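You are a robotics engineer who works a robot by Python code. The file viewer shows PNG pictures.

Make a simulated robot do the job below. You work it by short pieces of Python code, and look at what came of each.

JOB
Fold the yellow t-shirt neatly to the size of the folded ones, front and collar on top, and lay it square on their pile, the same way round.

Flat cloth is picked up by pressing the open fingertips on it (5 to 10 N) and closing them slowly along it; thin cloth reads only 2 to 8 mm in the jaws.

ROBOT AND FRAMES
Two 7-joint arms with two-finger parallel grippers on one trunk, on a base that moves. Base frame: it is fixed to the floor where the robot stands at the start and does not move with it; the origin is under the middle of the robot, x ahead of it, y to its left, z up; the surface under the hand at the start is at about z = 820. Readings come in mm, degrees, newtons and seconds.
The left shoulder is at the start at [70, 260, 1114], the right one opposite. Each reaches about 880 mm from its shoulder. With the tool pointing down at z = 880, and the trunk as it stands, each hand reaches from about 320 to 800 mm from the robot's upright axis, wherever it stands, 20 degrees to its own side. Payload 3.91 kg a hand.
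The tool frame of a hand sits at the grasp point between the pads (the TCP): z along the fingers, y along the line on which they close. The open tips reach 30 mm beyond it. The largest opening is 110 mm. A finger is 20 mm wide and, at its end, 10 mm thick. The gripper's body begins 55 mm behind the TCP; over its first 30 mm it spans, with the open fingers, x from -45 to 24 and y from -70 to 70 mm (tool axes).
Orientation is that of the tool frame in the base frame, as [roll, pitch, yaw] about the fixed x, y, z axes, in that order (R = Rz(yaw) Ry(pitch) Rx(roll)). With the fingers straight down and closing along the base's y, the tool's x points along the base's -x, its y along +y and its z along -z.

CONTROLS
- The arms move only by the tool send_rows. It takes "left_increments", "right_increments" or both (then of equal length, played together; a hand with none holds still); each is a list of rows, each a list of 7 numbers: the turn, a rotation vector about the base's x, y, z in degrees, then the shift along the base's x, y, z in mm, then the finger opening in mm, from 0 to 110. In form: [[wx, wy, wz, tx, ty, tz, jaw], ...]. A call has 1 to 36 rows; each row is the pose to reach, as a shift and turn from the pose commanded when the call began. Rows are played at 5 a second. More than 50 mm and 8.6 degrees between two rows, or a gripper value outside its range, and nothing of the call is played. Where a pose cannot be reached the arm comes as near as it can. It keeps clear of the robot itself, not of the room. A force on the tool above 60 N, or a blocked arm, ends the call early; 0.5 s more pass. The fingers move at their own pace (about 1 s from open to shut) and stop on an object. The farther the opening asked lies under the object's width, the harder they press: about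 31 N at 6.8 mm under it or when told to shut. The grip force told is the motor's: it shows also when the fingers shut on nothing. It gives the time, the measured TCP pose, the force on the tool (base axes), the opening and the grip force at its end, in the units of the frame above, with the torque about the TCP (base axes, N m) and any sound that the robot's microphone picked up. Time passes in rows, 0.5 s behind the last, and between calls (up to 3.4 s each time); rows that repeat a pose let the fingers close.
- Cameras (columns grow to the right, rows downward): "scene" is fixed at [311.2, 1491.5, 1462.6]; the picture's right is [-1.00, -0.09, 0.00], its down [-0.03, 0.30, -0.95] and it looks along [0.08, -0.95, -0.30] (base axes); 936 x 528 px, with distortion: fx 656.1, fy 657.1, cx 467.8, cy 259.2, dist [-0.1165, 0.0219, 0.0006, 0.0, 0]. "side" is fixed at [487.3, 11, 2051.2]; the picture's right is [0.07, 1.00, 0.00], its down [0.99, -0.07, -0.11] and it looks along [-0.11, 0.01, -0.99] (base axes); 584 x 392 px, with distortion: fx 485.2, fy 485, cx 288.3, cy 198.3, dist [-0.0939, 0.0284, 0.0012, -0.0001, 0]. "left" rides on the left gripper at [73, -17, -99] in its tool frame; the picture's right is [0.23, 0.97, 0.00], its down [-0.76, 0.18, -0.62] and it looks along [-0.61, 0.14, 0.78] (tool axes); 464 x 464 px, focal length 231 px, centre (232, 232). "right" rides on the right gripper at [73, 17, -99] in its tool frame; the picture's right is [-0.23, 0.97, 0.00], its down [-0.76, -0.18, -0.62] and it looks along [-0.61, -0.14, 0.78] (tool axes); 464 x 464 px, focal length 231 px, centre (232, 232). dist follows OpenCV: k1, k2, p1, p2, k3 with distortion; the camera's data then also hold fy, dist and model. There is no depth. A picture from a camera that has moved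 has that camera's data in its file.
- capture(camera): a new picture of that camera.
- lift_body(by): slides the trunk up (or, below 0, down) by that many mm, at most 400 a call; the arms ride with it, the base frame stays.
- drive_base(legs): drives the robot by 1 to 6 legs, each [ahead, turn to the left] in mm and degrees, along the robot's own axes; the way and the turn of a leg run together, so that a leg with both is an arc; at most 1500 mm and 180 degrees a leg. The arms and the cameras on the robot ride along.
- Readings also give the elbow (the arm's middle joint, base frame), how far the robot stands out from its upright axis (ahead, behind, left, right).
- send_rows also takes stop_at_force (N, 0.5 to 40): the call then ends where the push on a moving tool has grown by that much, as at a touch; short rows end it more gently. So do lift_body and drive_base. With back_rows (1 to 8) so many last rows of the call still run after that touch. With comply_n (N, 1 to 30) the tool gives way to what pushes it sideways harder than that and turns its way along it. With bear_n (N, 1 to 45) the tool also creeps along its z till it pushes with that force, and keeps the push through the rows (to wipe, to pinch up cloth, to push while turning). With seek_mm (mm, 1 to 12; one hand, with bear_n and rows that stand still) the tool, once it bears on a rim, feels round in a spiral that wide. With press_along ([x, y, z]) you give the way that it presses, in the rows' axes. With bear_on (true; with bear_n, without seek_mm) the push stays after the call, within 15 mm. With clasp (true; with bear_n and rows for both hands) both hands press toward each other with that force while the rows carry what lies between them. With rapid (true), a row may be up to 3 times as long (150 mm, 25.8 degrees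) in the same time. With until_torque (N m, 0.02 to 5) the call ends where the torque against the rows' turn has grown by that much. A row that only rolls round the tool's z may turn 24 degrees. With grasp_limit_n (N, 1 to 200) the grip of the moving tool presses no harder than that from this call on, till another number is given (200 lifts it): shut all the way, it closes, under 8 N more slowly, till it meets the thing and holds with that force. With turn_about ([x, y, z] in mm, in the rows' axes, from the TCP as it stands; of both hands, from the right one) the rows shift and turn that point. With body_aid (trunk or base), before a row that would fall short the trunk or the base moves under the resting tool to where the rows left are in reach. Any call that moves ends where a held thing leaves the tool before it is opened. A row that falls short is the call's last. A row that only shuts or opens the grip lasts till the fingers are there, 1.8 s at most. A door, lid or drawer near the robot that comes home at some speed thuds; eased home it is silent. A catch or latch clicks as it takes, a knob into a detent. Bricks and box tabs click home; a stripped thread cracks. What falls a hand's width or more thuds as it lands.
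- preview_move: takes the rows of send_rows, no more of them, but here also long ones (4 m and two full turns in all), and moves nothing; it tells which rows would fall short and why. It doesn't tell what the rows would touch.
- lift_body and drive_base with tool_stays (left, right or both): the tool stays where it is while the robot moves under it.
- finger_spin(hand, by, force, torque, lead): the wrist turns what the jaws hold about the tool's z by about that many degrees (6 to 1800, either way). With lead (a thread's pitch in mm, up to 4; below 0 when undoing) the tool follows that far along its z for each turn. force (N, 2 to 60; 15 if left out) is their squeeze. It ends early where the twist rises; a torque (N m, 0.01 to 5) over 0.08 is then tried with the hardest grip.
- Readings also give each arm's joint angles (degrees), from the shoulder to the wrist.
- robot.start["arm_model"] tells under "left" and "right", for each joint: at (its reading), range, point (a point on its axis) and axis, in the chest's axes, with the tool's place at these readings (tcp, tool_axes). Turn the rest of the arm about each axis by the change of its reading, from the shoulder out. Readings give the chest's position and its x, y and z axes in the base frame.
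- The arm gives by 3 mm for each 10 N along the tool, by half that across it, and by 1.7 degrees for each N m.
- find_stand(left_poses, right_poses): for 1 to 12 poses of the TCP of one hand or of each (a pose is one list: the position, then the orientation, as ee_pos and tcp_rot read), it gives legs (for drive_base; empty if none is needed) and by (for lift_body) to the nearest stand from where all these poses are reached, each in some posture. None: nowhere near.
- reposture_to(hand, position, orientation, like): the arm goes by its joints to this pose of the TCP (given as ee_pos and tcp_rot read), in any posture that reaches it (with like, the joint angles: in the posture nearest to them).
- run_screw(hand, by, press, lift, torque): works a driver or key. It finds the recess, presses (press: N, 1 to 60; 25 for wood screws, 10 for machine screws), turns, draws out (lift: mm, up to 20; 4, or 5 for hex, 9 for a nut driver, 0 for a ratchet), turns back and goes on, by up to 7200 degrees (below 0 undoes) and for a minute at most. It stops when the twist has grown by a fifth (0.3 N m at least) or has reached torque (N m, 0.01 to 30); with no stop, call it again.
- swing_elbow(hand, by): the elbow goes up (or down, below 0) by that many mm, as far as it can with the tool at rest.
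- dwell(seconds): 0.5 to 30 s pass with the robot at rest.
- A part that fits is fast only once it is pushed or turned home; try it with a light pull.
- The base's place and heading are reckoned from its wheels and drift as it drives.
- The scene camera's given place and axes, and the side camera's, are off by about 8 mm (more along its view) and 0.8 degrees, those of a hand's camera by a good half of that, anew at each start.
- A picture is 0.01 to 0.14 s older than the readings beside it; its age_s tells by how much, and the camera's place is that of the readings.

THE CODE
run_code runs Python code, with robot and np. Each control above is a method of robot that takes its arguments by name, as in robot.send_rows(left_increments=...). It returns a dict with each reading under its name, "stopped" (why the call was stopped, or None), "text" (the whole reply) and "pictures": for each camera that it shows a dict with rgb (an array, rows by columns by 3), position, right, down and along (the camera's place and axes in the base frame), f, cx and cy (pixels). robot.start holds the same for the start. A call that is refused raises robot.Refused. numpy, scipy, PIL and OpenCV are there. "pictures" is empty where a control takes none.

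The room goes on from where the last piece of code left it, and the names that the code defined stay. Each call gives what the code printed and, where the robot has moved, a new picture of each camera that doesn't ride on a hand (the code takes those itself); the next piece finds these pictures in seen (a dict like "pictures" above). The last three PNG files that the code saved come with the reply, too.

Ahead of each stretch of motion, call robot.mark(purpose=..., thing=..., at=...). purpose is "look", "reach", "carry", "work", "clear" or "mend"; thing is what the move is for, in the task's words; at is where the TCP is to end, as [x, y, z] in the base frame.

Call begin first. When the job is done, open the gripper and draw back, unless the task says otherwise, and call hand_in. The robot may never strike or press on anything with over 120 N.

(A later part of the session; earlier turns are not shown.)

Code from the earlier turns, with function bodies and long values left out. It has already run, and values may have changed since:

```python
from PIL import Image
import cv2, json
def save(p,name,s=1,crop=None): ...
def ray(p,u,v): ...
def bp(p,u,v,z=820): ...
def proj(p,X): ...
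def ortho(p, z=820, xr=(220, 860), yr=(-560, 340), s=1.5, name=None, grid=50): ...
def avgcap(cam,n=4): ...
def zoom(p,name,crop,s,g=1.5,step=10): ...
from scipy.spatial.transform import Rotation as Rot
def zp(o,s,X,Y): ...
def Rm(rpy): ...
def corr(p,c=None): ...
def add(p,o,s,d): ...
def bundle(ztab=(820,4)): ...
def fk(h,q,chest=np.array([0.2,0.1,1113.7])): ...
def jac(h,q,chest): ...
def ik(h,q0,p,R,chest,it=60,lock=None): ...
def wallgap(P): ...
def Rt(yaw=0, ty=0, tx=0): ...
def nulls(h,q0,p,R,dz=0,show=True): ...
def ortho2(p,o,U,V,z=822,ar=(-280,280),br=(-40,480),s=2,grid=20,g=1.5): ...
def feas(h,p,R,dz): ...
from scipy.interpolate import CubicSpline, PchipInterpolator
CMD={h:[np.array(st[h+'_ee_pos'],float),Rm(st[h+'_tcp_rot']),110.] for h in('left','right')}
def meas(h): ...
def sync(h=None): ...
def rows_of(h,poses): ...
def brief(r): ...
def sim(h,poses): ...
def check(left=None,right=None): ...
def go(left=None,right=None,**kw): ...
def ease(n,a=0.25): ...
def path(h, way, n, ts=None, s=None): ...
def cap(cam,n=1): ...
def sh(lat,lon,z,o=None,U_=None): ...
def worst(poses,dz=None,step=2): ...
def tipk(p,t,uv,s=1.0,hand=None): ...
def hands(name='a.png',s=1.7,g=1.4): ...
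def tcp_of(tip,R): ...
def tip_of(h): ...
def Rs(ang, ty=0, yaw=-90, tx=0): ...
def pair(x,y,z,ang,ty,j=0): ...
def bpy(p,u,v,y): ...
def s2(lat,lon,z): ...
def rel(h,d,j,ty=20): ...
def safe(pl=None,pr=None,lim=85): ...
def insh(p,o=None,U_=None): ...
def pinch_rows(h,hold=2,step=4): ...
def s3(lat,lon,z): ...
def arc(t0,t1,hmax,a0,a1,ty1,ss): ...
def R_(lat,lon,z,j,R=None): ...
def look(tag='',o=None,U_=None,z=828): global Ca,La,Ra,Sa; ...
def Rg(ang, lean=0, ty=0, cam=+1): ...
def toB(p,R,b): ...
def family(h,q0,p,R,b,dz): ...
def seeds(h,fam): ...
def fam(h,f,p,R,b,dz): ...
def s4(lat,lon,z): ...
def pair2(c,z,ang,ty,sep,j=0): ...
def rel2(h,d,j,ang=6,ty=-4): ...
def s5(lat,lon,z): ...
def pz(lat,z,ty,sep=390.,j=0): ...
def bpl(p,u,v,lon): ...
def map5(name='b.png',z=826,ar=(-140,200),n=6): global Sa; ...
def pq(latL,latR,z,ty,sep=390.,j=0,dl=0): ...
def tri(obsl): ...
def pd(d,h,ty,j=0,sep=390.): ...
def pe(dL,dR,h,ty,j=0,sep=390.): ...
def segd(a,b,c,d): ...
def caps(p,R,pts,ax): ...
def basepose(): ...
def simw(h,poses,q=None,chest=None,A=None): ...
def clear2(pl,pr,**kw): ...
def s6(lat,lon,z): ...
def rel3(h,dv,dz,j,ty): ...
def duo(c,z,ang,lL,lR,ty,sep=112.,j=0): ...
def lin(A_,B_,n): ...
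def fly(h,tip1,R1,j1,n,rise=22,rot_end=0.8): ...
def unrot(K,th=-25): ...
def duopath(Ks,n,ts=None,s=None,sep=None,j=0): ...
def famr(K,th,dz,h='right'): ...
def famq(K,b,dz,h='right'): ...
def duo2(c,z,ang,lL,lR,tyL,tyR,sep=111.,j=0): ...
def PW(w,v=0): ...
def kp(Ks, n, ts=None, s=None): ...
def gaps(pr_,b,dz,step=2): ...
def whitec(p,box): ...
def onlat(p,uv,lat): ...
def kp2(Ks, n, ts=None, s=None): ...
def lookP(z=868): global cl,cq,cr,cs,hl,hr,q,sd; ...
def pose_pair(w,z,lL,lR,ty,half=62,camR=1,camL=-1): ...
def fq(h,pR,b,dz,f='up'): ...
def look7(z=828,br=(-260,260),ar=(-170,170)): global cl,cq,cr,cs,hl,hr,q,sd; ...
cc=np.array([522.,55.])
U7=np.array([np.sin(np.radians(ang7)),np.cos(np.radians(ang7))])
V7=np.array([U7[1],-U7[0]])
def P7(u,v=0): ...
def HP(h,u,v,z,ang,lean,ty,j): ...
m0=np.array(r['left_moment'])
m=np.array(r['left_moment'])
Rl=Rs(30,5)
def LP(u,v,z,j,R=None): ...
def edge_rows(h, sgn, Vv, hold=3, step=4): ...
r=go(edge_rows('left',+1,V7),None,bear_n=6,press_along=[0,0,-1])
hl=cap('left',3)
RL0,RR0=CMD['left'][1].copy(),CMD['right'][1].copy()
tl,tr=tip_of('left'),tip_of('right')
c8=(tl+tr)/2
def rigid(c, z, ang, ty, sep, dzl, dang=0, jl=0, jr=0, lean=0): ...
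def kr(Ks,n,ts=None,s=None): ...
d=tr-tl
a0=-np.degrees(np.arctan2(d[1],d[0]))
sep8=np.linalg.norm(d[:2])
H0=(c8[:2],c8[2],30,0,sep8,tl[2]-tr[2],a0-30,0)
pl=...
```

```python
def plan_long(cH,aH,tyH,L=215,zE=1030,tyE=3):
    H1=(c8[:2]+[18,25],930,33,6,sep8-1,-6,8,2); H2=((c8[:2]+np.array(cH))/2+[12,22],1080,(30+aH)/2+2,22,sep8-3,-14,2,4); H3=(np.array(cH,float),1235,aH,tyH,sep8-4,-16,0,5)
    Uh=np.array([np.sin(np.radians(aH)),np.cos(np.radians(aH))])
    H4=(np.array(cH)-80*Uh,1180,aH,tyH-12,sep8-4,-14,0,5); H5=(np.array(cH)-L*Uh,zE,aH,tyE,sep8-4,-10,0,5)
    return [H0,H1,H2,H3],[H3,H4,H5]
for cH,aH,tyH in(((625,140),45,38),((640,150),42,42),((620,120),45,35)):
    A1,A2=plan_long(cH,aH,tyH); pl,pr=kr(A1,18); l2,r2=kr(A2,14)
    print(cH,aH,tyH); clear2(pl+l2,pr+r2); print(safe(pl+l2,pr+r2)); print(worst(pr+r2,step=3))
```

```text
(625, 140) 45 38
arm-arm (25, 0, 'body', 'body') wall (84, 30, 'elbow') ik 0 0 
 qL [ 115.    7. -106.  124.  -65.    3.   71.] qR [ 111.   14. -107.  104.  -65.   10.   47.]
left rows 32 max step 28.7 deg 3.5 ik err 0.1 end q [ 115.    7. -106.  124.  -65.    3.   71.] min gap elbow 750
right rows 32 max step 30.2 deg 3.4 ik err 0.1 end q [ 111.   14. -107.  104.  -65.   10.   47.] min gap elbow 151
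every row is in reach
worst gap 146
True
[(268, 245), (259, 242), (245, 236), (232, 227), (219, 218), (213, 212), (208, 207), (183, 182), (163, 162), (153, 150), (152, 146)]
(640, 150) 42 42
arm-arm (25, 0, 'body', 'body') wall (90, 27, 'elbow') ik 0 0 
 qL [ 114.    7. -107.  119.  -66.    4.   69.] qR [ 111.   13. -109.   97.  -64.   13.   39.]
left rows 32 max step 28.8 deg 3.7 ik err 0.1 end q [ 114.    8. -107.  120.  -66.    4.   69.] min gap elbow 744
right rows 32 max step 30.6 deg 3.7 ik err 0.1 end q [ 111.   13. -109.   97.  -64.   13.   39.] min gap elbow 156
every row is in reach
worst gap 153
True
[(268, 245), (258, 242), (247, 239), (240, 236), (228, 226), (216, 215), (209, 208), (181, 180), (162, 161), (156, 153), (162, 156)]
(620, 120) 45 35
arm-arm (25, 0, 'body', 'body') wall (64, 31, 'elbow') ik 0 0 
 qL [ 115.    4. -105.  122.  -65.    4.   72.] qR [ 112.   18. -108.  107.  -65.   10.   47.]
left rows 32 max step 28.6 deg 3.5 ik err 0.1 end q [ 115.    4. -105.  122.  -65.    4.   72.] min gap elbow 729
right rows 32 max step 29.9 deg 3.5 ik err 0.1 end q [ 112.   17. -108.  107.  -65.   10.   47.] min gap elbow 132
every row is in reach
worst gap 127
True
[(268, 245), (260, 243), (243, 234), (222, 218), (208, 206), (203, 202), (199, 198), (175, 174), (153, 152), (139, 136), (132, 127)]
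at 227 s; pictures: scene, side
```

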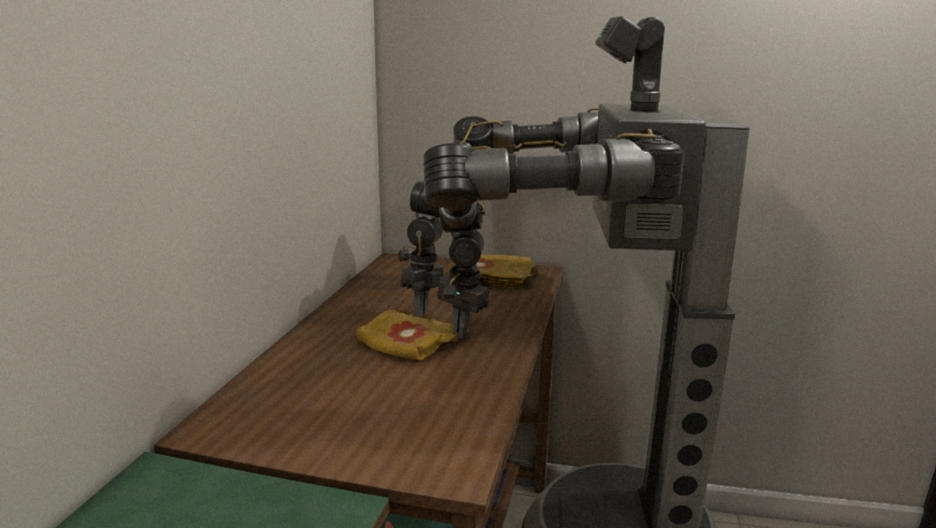

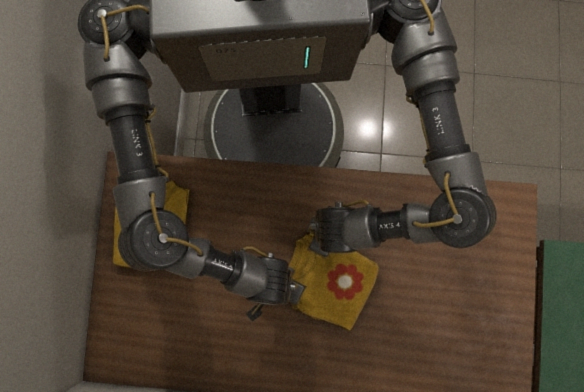

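```python
A1,A2=plan_long((635,170),38,42); pl,pr=kr(A1,22); l2,r2=kr(A2,14)
clear2(pl+l2,pr+r2)
if safe(pl+l2,pr+r2):
    robot.mark(purpose='mend',thing='yellow t-shirt: hang it by the shoulders to undo the half fold',at=[float(x) for x in pr[-1][0]])
    r=go(pl,pr)
    hands('b.png',g=1.6); q=cap('scene',6); zoom(q,'c.png',(310,110,470,370),4.2,1.8)
    sd=cap('side',4); zoom(sd,'a.png',(270,220,450,380),6,1.8)
```

```text
arm-arm (25, 0, 'body', 'body') wall (105, 31, 'elbow') ik 0 0 
 qL [ 115.    8. -108.  120.  -65.    4.   73.] qR [ 111.   10. -110.   93.  -63.   15.   34.]
left rows 36 max step 24.8 deg 3.6 ik err 0.1 end q [ 115.    8. -108.  120.  -65.    4.   73.] min gap elbow 744
right rows 36 max step 25.2 deg 3.6 ik err 0.1 end q [ 111.   10. -110.   93.  -63.   15.   34.] min gap elbow 172
every row is in reach
worst gap 169
t 232.7 stopped: None
  left [563.4, 200.7, 1247.1] [170.0, -42.2, 52.3] F [-0.8, 0.1, -0.3] open 4.4 g 4.3 q [ 144.    5. -129.  109.  -74.    9.   46.] elb [309.0, 271.0, 1545.0]
  right [678.0, 106.7, 1259.4] [-131.1, 1.3, -38.0] F [0.0, 0.1, -0.3] open 2.3 g 30.9 q [114.   2. -98.  67. -45.  10.  26.] elb [418.0, -244.0, 1403.0]
  gap 232 chest [0.4, 0.0, 1249.8] out [700.0, 280.0, 350.0, 320.0]
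   left joints allow a turn about the tool's z of : [220.0, -120.0]
   right joints allow a turn about the tool's z of : [180.0, -230.0]
at 234 s; pictures: scene, side, b.png, c.png, a.png
```

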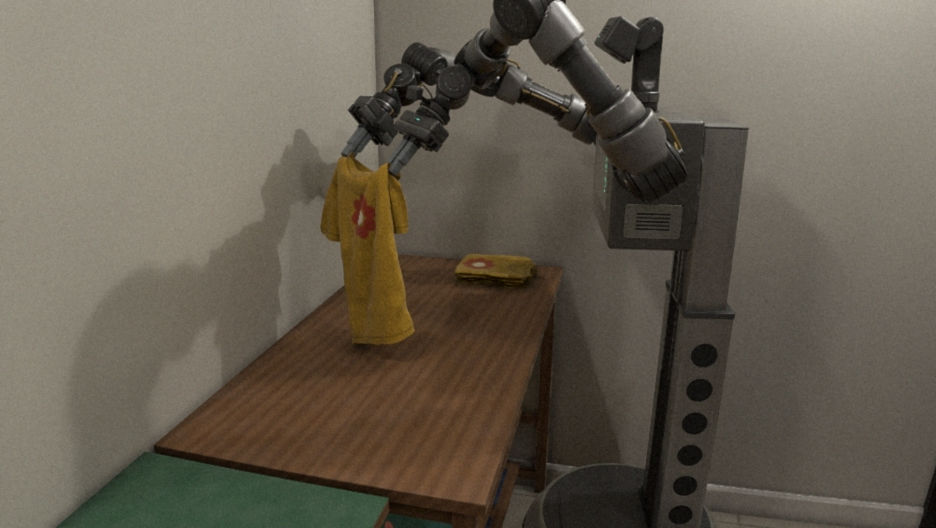

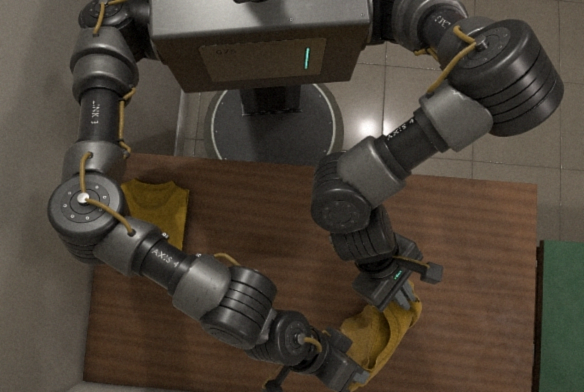

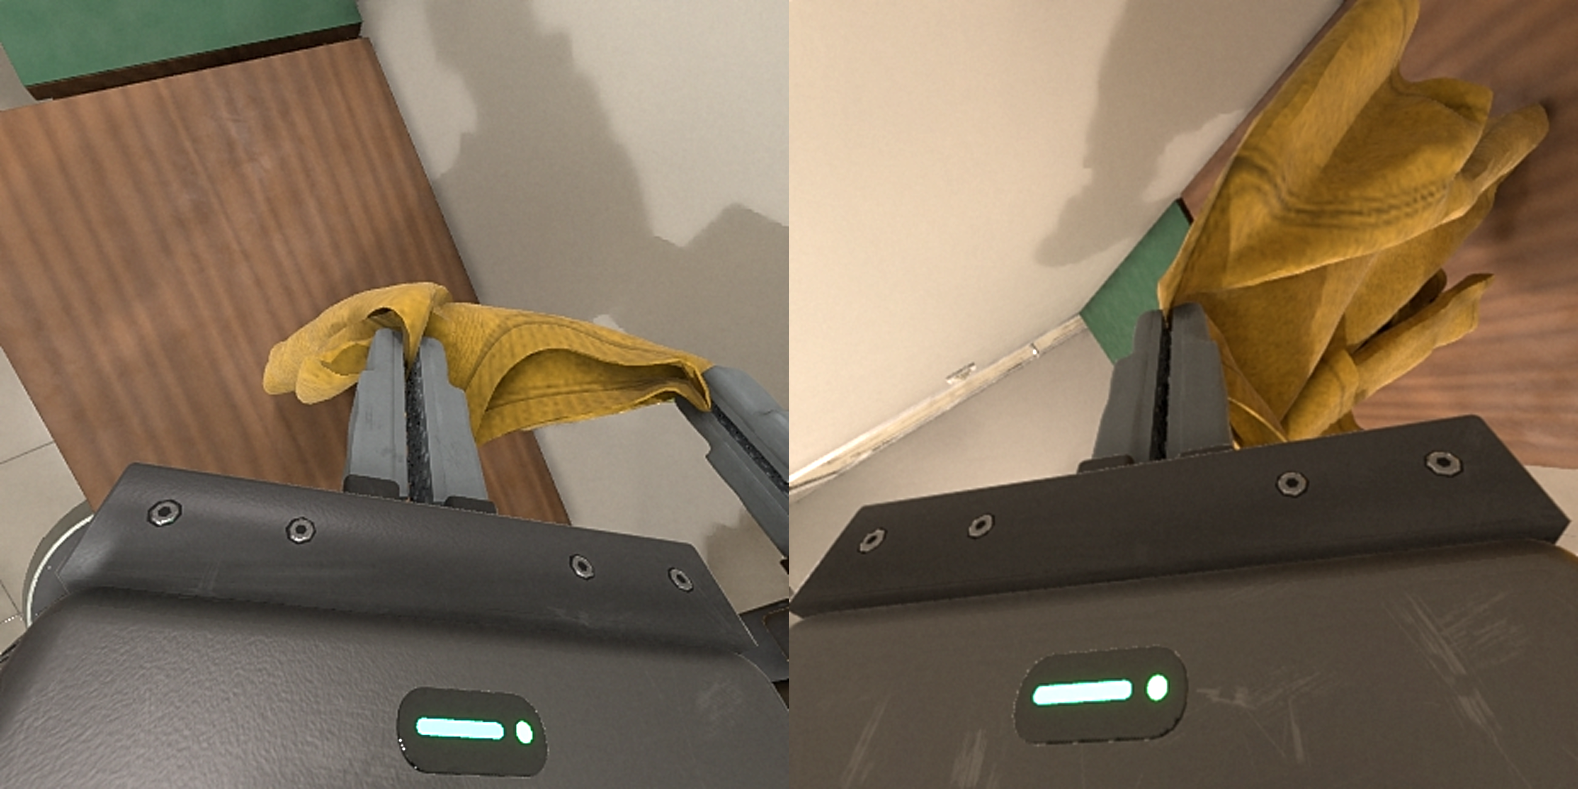

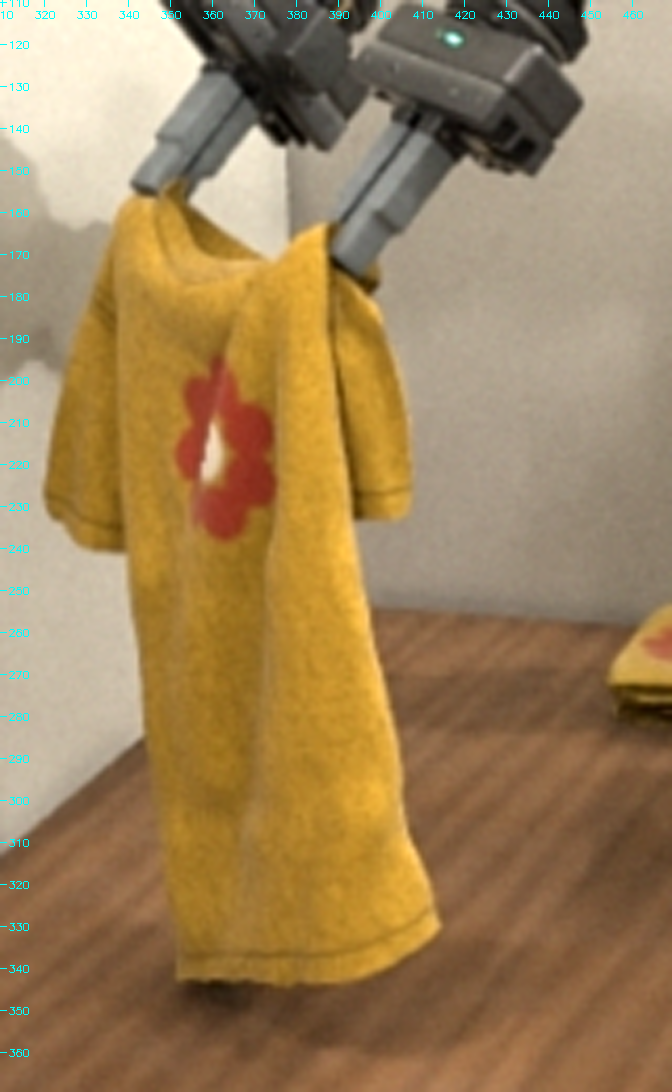

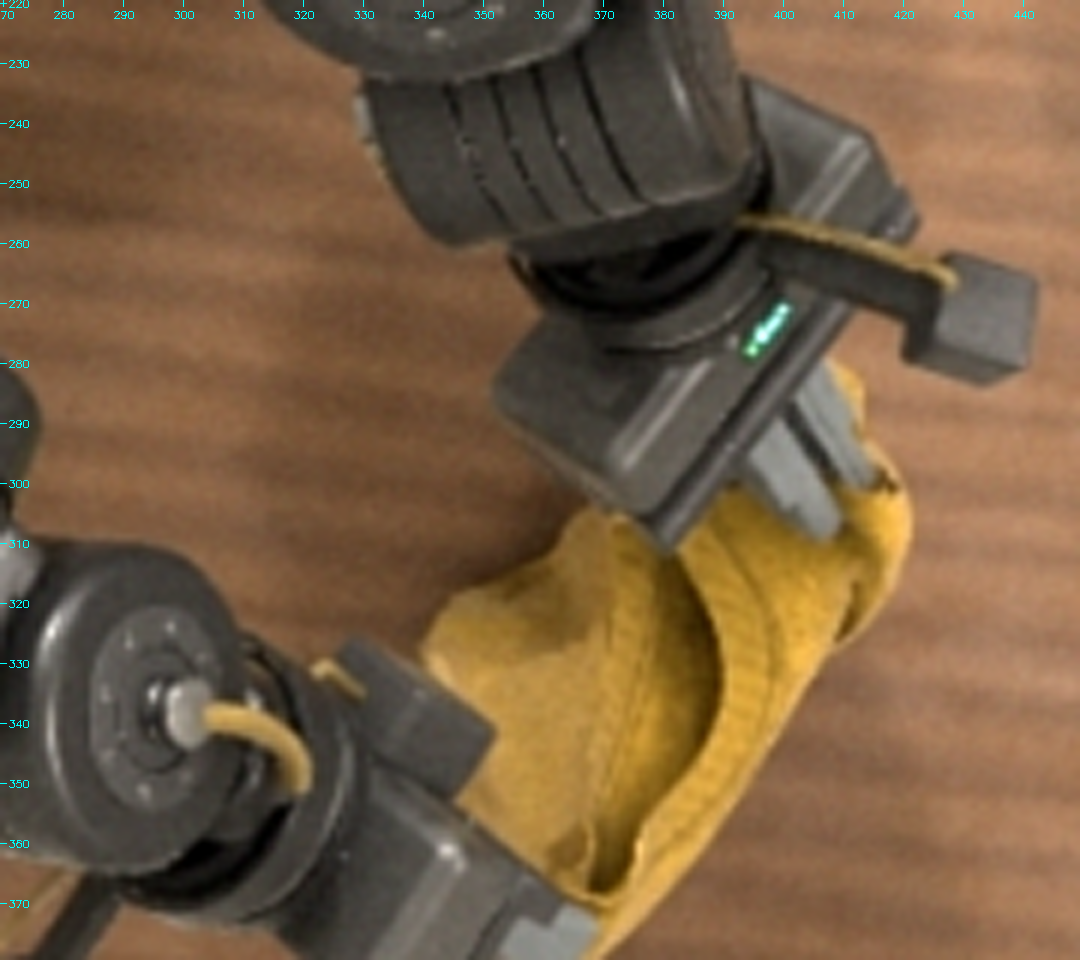

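```python
hl=cap('left',4); hr=cap('right',4); q=cap('scene',6); sd=cap('side',6); cl,cr,cq,cs=corr(hl),corr(hr),corr(q),corr(sd)
cH=np.array([635.,170.]); U8=np.array([np.sin(np.radians(38)),np.cos(np.radians(38))]); V8=np.array([U8[1],-U8[0]])
zoom(hr,'a.png',(290,0,464,270),4.5,1.3)
ims=[ortho2(p,cH,U8,V8,z=828,ar=(-200,200),br=(-160,120),s=1.8,grid=20,g=g) for p,g in((cs,1.6),(cr,1.3),(cl,1.2))]
Image.fromarray(np.hstack(ims)).save('b.png')
zoom(q,'c.png',(335,290,430,360),10,1.8)
for uv in((352,343),(370,344),(390,344),(405,338),(414,330)): print(uv,[tuple(insh(bp(cq,*uv,z=z),cH,U8)[:2]) for z in(822,832,842)])
```

```text
(352, 343) [(np.float64(41.7), np.float64(31.9)), (np.float64(24.3), np.float64(44.5)), (np.float64(7.0), np.float64(57.1))]
(370, 344) [(np.float64(8.1), np.float64(6.7)), (np.float64(-8.7), np.float64(19.8)), (np.float64(-25.5), np.float64(32.8))]
(390, 344) [(np.float64(-24.5), np.float64(-24.6)), (np.float64(-40.8), np.float64(-11.1)), (np.float64(-57.1), np.float64(2.4))]
(405, 338) [(np.float64(-25.0), np.float64(-69.5)), (np.float64(-41.3), np.float64(-55.3)), (np.float64(-57.6), np.float64(-41.1))]
(414, 330) [(np.float64(-7.0), np.float64(-114.1)), (np.float64(-23.6), np.float64(-99.2)), (np.float64(-40.2), np.float64(-84.3))]
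at 234 s; pictures: a.png, b.png, c.png
```

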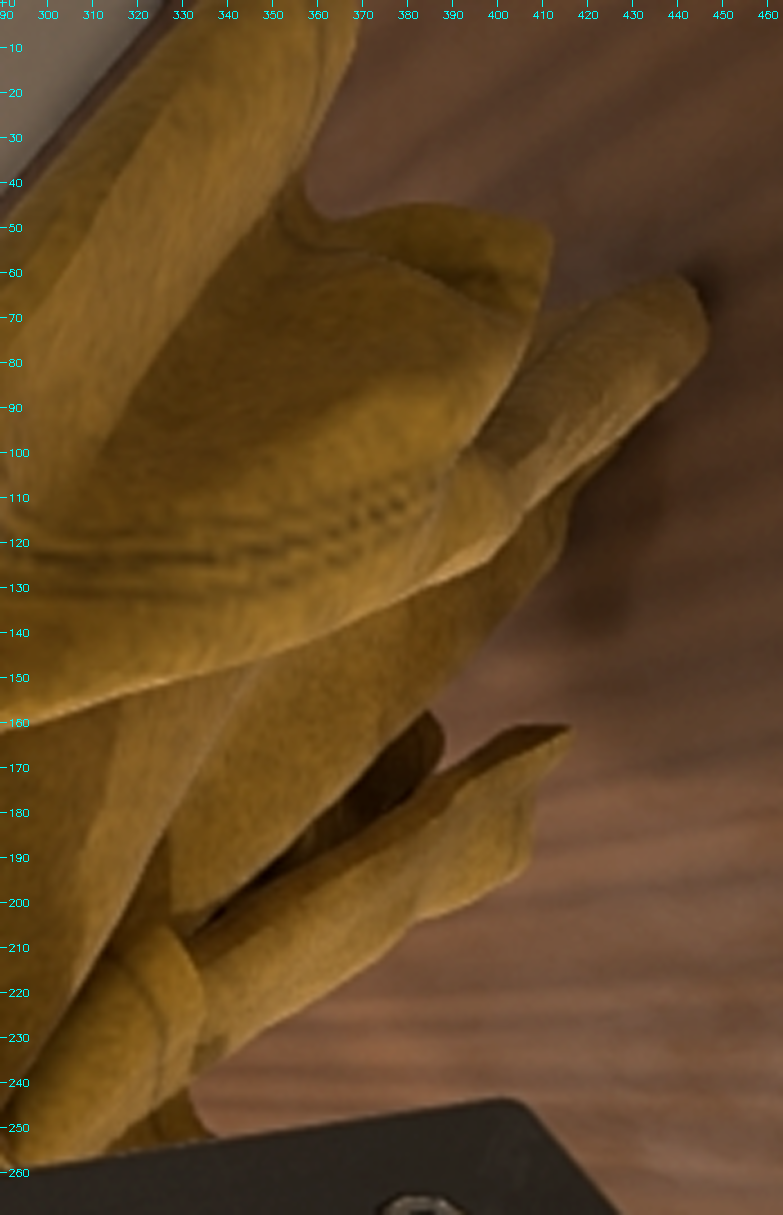

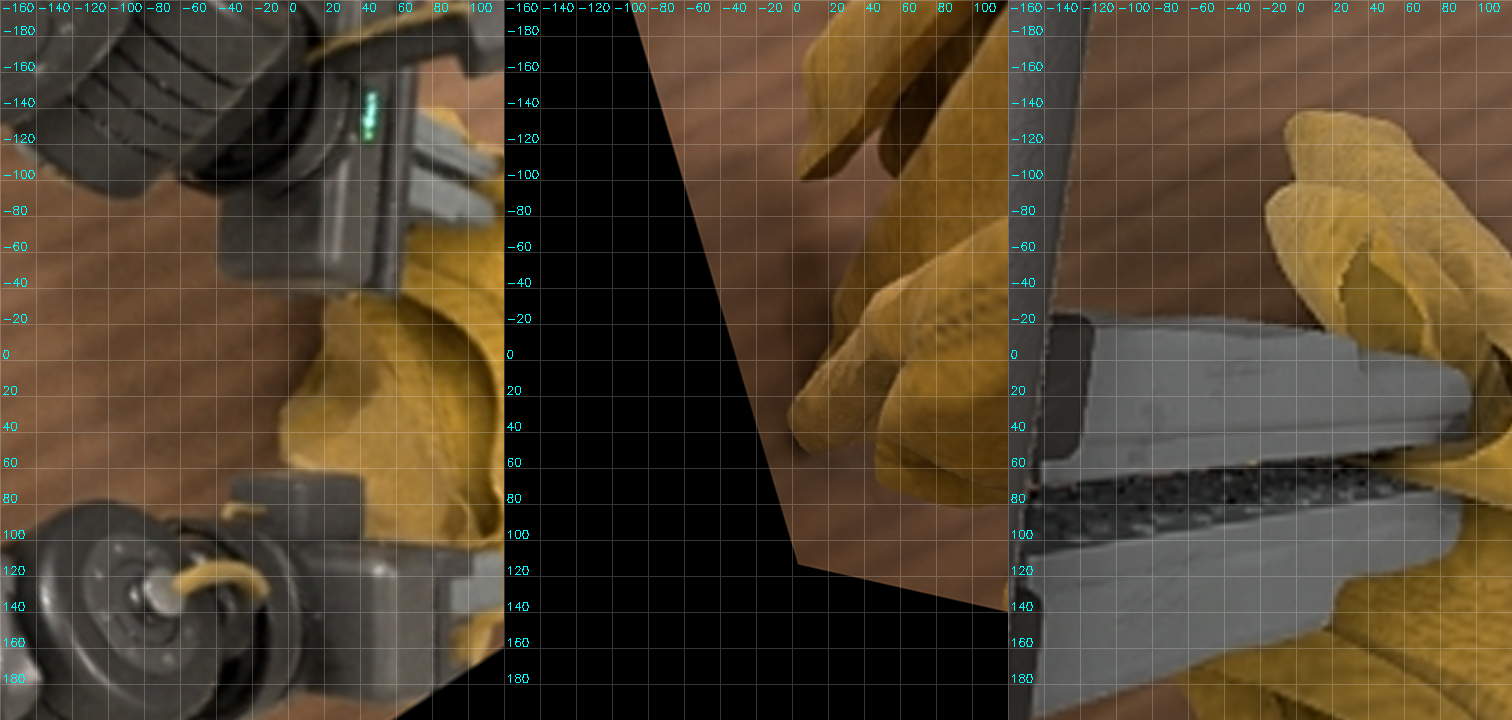

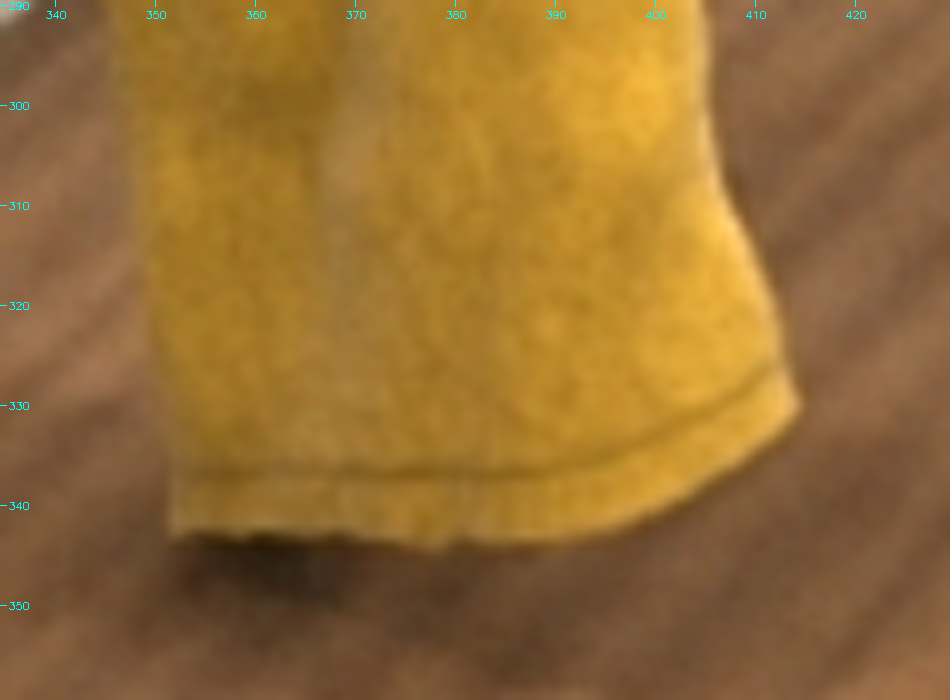

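```python
def P8(u,v=0): return cH+u*U8+v*V8
H3=A1[-1]
B=[H3,(P8(-48,-14),1205,38,35,sep8-4,-16,0,5),(P8(-115,-28),1138,38,22,sep8-4,-16,0,5),(P8(-205,-34),1045,38,6,sep8-4,-14,0,5),(P8(-285,-34),960,38,-3,sep8-4,-12,0,5)]
l2,r2=kr(B,22)
clear2(l2,r2)
def look8(z=826,br=(-400,100),ar=(-230,190)):
    global hl,hr,q,sd,cl,cr,cq,cs
    hl=cap('left',4); hr=cap('right',4); q=cap('scene',6); sd=cap('side',6); cl,cr,cq,cs=corr(hl),corr(hr),corr(q),corr(sd)
    im=np.hstack([cv2.resize(p['rgb'],None,fx=1.7,fy=1.7,interpolation=cv2.INTER_CUBIC) for p in(hl,hr)]); Image.fromarray(np.clip(im*1.5,0,255).astype(np.uint8)).save('b.png')
    zoom(q,'c.png',(310,210,540,380),5,1.8)
    Image.fromarray(ortho2(cs,cH,U8,V8,z=z,ar=ar,br=br,s=2.3,g=1.7)).save('a.png')
if safe(l2,r2,lim=110):
    robot.mark(purpose='mend',thing='yellow t-shirt: lay the hem half down front up',at=[float(x) for x in r2[-1][0]])
    r=go(l2,r2); look8()
```

```text
arm-arm (34, 0, 'body', 'body') wall (91, 21, 'elbow') ik 0 0 
 qL [ 112.   -0. -117.  127.  -52.   -7.   85.] qR [ 105.   13. -111.  107.  -66.    7.   43.]
left rows 22 max step 21.4 deg 3.1 ik err 0.1 end q [ 112.   -0. -117.  127.  -52.   -7.   85.] min gap elbow 702
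right rows 22 max step 21.5 deg 3.1 ik err 0.1 end q [ 105.   13. -111.  107.  -66.    7.   42.] min gap elbow 161
every row is in reach
worst gap 152
t 239.6 stopped: None
  left [374.8, 14.6, 981.6] [170.0, 3.3, 52.0] F [-0.7, -0.3, -0.1] open 4.4 g 3.6 q [ 112.   -0. -118.  126.  -51.   -7.   84.] elb [426.0, 231.0, 1376.0]
  right [488.3, -80.6, 992.9] [-176.0, 1.2, -39.2] F [0.1, 0.0, -0.2] open 2.1 g 30.9 q [ 106.   13. -112.  107.  -64.    8.   42.] elb [435.0, -316.0, 1340.0]
  gap 163 chest [0.3, 0.1, 1249.3] out [550.0, 280.0, 330.0, 380.0]
   left joints allow a turn about the tool's z of : [250.0, -90.0]
   right joints allow a turn about the tool's z of : [130.0, -220.0]
at 240 s; pictures: scene, side, b.png, c.png, a.png
```

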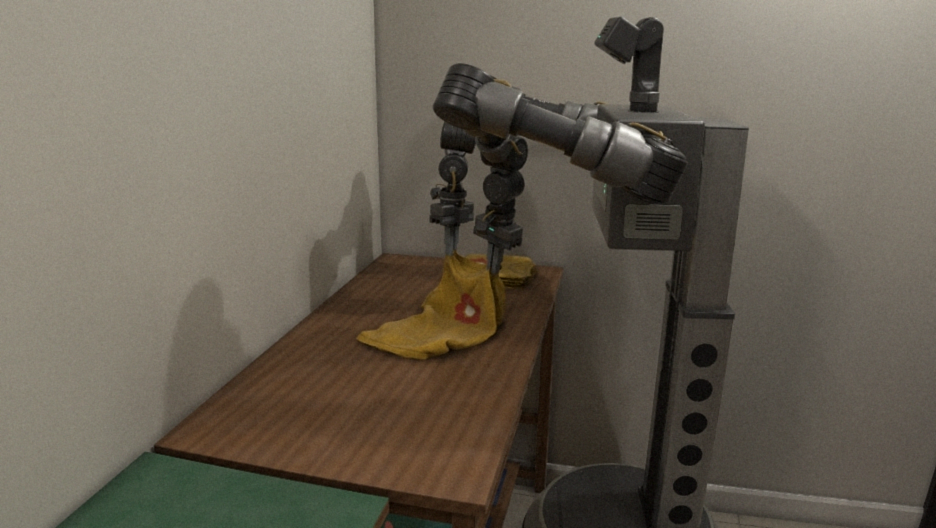

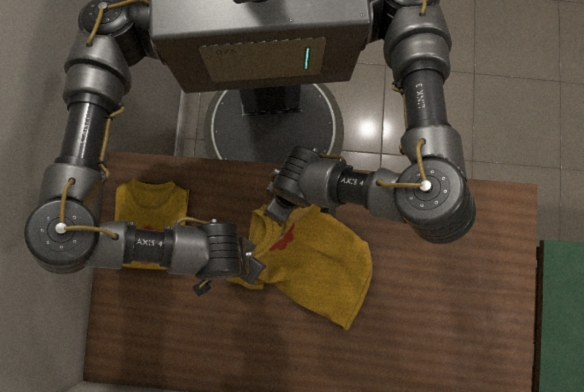

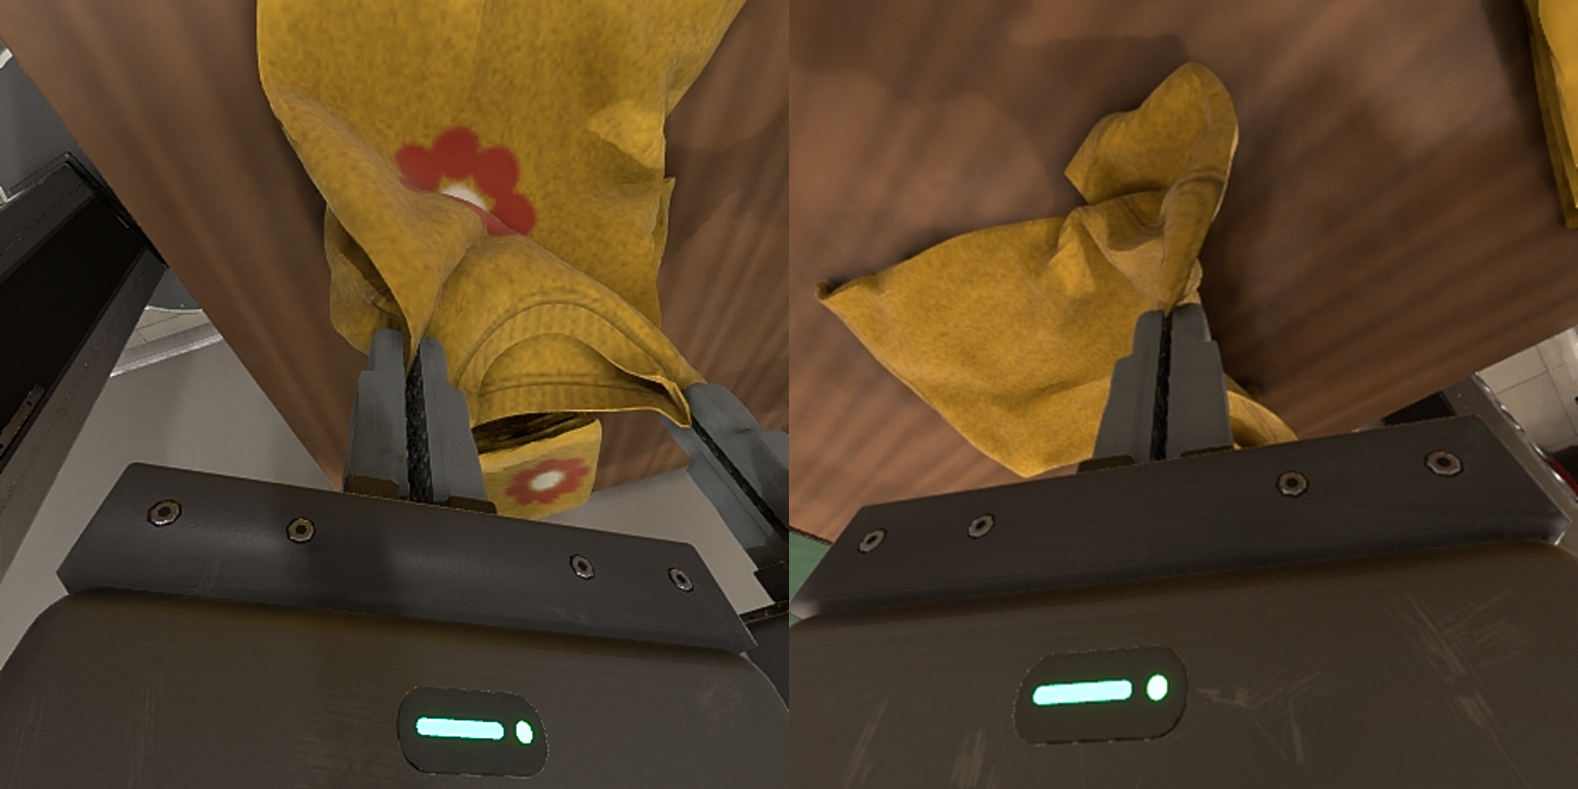

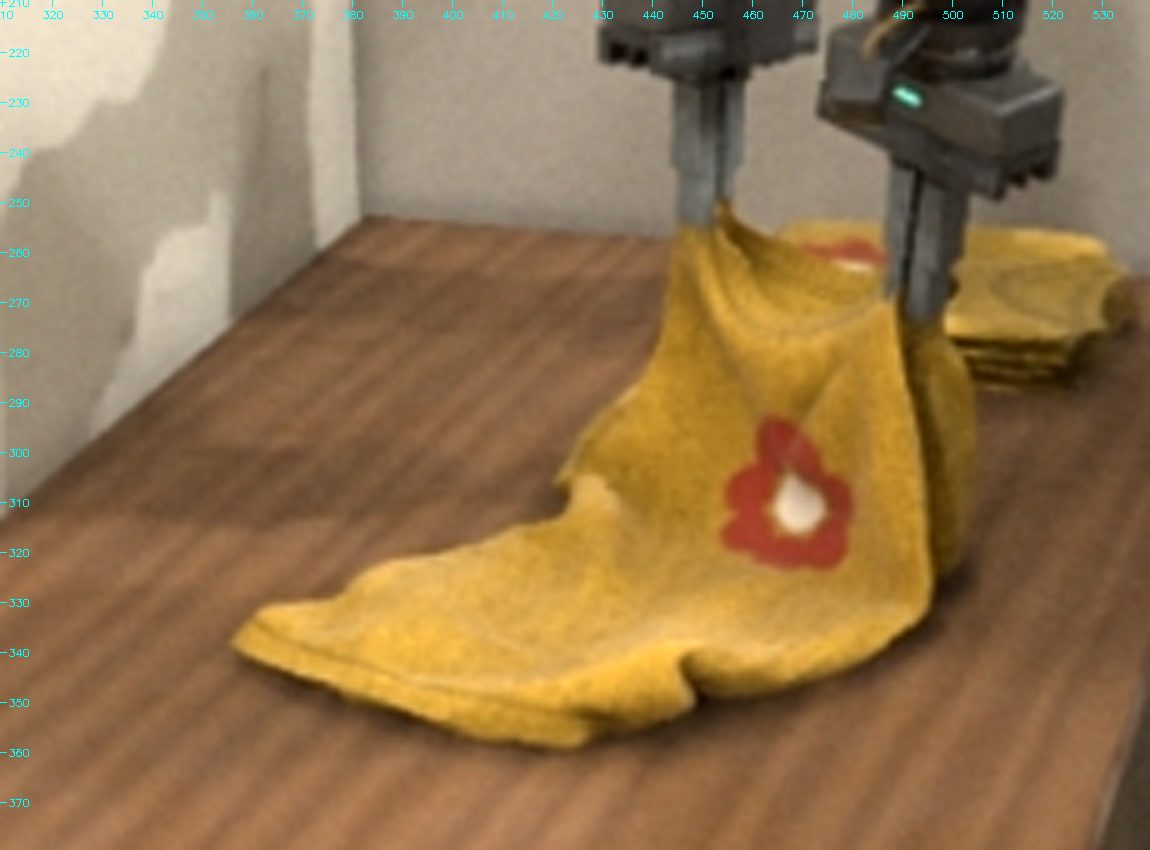

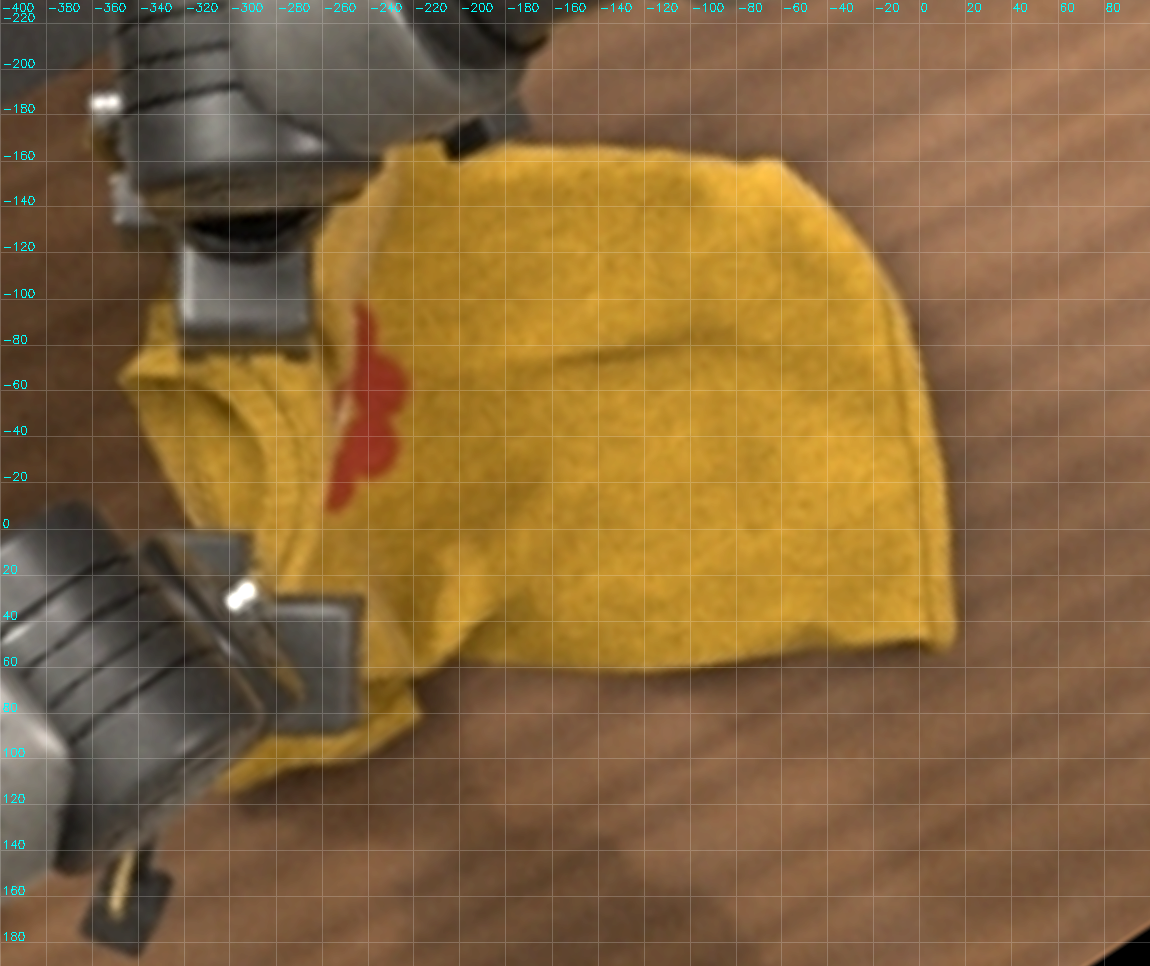

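```python
import linecache
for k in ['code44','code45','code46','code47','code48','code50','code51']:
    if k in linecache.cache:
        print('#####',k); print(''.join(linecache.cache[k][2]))
look8()
```

```text
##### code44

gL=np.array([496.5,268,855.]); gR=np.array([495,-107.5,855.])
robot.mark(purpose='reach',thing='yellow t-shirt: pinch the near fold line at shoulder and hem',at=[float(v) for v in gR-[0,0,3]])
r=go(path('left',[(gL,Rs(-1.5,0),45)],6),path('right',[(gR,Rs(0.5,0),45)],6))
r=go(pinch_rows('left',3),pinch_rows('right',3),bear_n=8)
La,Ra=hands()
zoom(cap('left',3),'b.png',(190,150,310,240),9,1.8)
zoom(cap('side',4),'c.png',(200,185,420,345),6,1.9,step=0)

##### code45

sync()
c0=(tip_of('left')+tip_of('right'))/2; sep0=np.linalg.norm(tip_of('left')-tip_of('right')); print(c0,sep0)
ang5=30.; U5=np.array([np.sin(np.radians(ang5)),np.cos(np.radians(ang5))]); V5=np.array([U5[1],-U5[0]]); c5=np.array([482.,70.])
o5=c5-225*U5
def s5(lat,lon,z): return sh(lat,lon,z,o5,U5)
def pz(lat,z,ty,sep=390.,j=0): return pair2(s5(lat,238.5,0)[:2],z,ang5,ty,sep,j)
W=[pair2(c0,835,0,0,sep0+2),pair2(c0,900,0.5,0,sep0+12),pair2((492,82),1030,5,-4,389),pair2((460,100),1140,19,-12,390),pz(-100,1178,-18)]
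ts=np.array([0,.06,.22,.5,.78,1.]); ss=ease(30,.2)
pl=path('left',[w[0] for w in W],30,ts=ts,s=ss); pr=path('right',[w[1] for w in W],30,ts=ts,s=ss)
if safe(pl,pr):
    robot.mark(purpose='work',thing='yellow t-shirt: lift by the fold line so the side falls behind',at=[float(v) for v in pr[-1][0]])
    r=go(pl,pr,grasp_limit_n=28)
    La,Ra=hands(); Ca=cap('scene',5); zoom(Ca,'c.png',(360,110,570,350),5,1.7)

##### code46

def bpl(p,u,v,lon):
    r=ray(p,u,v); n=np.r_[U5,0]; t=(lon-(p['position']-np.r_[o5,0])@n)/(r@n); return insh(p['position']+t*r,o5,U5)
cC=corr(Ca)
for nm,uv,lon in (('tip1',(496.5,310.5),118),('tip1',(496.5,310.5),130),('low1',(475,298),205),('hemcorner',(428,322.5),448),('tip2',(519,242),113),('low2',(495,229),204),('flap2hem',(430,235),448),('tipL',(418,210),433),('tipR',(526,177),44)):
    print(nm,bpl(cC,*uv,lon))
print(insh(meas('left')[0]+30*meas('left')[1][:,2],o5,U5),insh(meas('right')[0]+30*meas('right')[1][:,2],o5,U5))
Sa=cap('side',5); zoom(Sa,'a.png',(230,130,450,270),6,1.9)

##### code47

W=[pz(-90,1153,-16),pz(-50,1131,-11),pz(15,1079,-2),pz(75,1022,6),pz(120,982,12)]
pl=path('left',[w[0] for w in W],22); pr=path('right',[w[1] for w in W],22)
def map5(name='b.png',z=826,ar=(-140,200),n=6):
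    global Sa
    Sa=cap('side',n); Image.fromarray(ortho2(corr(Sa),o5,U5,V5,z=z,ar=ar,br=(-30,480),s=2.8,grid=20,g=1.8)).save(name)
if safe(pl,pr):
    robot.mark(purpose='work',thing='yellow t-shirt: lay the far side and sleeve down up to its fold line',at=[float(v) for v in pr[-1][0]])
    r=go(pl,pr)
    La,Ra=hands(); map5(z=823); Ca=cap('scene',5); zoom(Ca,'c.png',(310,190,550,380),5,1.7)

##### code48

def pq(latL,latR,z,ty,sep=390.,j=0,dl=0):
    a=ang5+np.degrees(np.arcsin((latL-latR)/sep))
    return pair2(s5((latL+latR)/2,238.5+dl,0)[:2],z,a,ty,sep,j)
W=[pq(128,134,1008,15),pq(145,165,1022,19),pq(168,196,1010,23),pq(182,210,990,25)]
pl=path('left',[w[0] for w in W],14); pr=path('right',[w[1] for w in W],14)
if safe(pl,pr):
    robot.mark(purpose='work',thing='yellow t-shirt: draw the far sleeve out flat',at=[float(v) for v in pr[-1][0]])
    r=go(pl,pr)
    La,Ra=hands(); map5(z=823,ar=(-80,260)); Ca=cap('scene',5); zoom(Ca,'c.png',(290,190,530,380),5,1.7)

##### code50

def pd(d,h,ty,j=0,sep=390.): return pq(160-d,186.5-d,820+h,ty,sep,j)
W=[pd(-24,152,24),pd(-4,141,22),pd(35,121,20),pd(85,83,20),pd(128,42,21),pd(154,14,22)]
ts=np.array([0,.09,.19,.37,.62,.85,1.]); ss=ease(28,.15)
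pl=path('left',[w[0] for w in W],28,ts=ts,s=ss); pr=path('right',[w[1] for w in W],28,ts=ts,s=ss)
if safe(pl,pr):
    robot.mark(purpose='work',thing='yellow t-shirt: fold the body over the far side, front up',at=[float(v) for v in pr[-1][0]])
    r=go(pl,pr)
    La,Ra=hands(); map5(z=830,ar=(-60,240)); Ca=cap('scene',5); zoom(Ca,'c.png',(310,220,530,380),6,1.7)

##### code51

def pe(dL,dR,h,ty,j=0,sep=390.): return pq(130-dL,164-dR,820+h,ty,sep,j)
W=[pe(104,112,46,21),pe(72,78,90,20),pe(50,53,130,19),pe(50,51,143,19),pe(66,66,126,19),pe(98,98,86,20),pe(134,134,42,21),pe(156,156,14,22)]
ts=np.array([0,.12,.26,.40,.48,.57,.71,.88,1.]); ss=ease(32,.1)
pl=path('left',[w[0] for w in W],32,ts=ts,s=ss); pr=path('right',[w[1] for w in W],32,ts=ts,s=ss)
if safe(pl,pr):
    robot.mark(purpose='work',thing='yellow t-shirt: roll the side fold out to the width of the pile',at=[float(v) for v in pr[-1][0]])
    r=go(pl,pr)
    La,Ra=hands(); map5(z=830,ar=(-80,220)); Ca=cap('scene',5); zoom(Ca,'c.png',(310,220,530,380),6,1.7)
at 240 s; pictures: b.png, c.png, a.png
```

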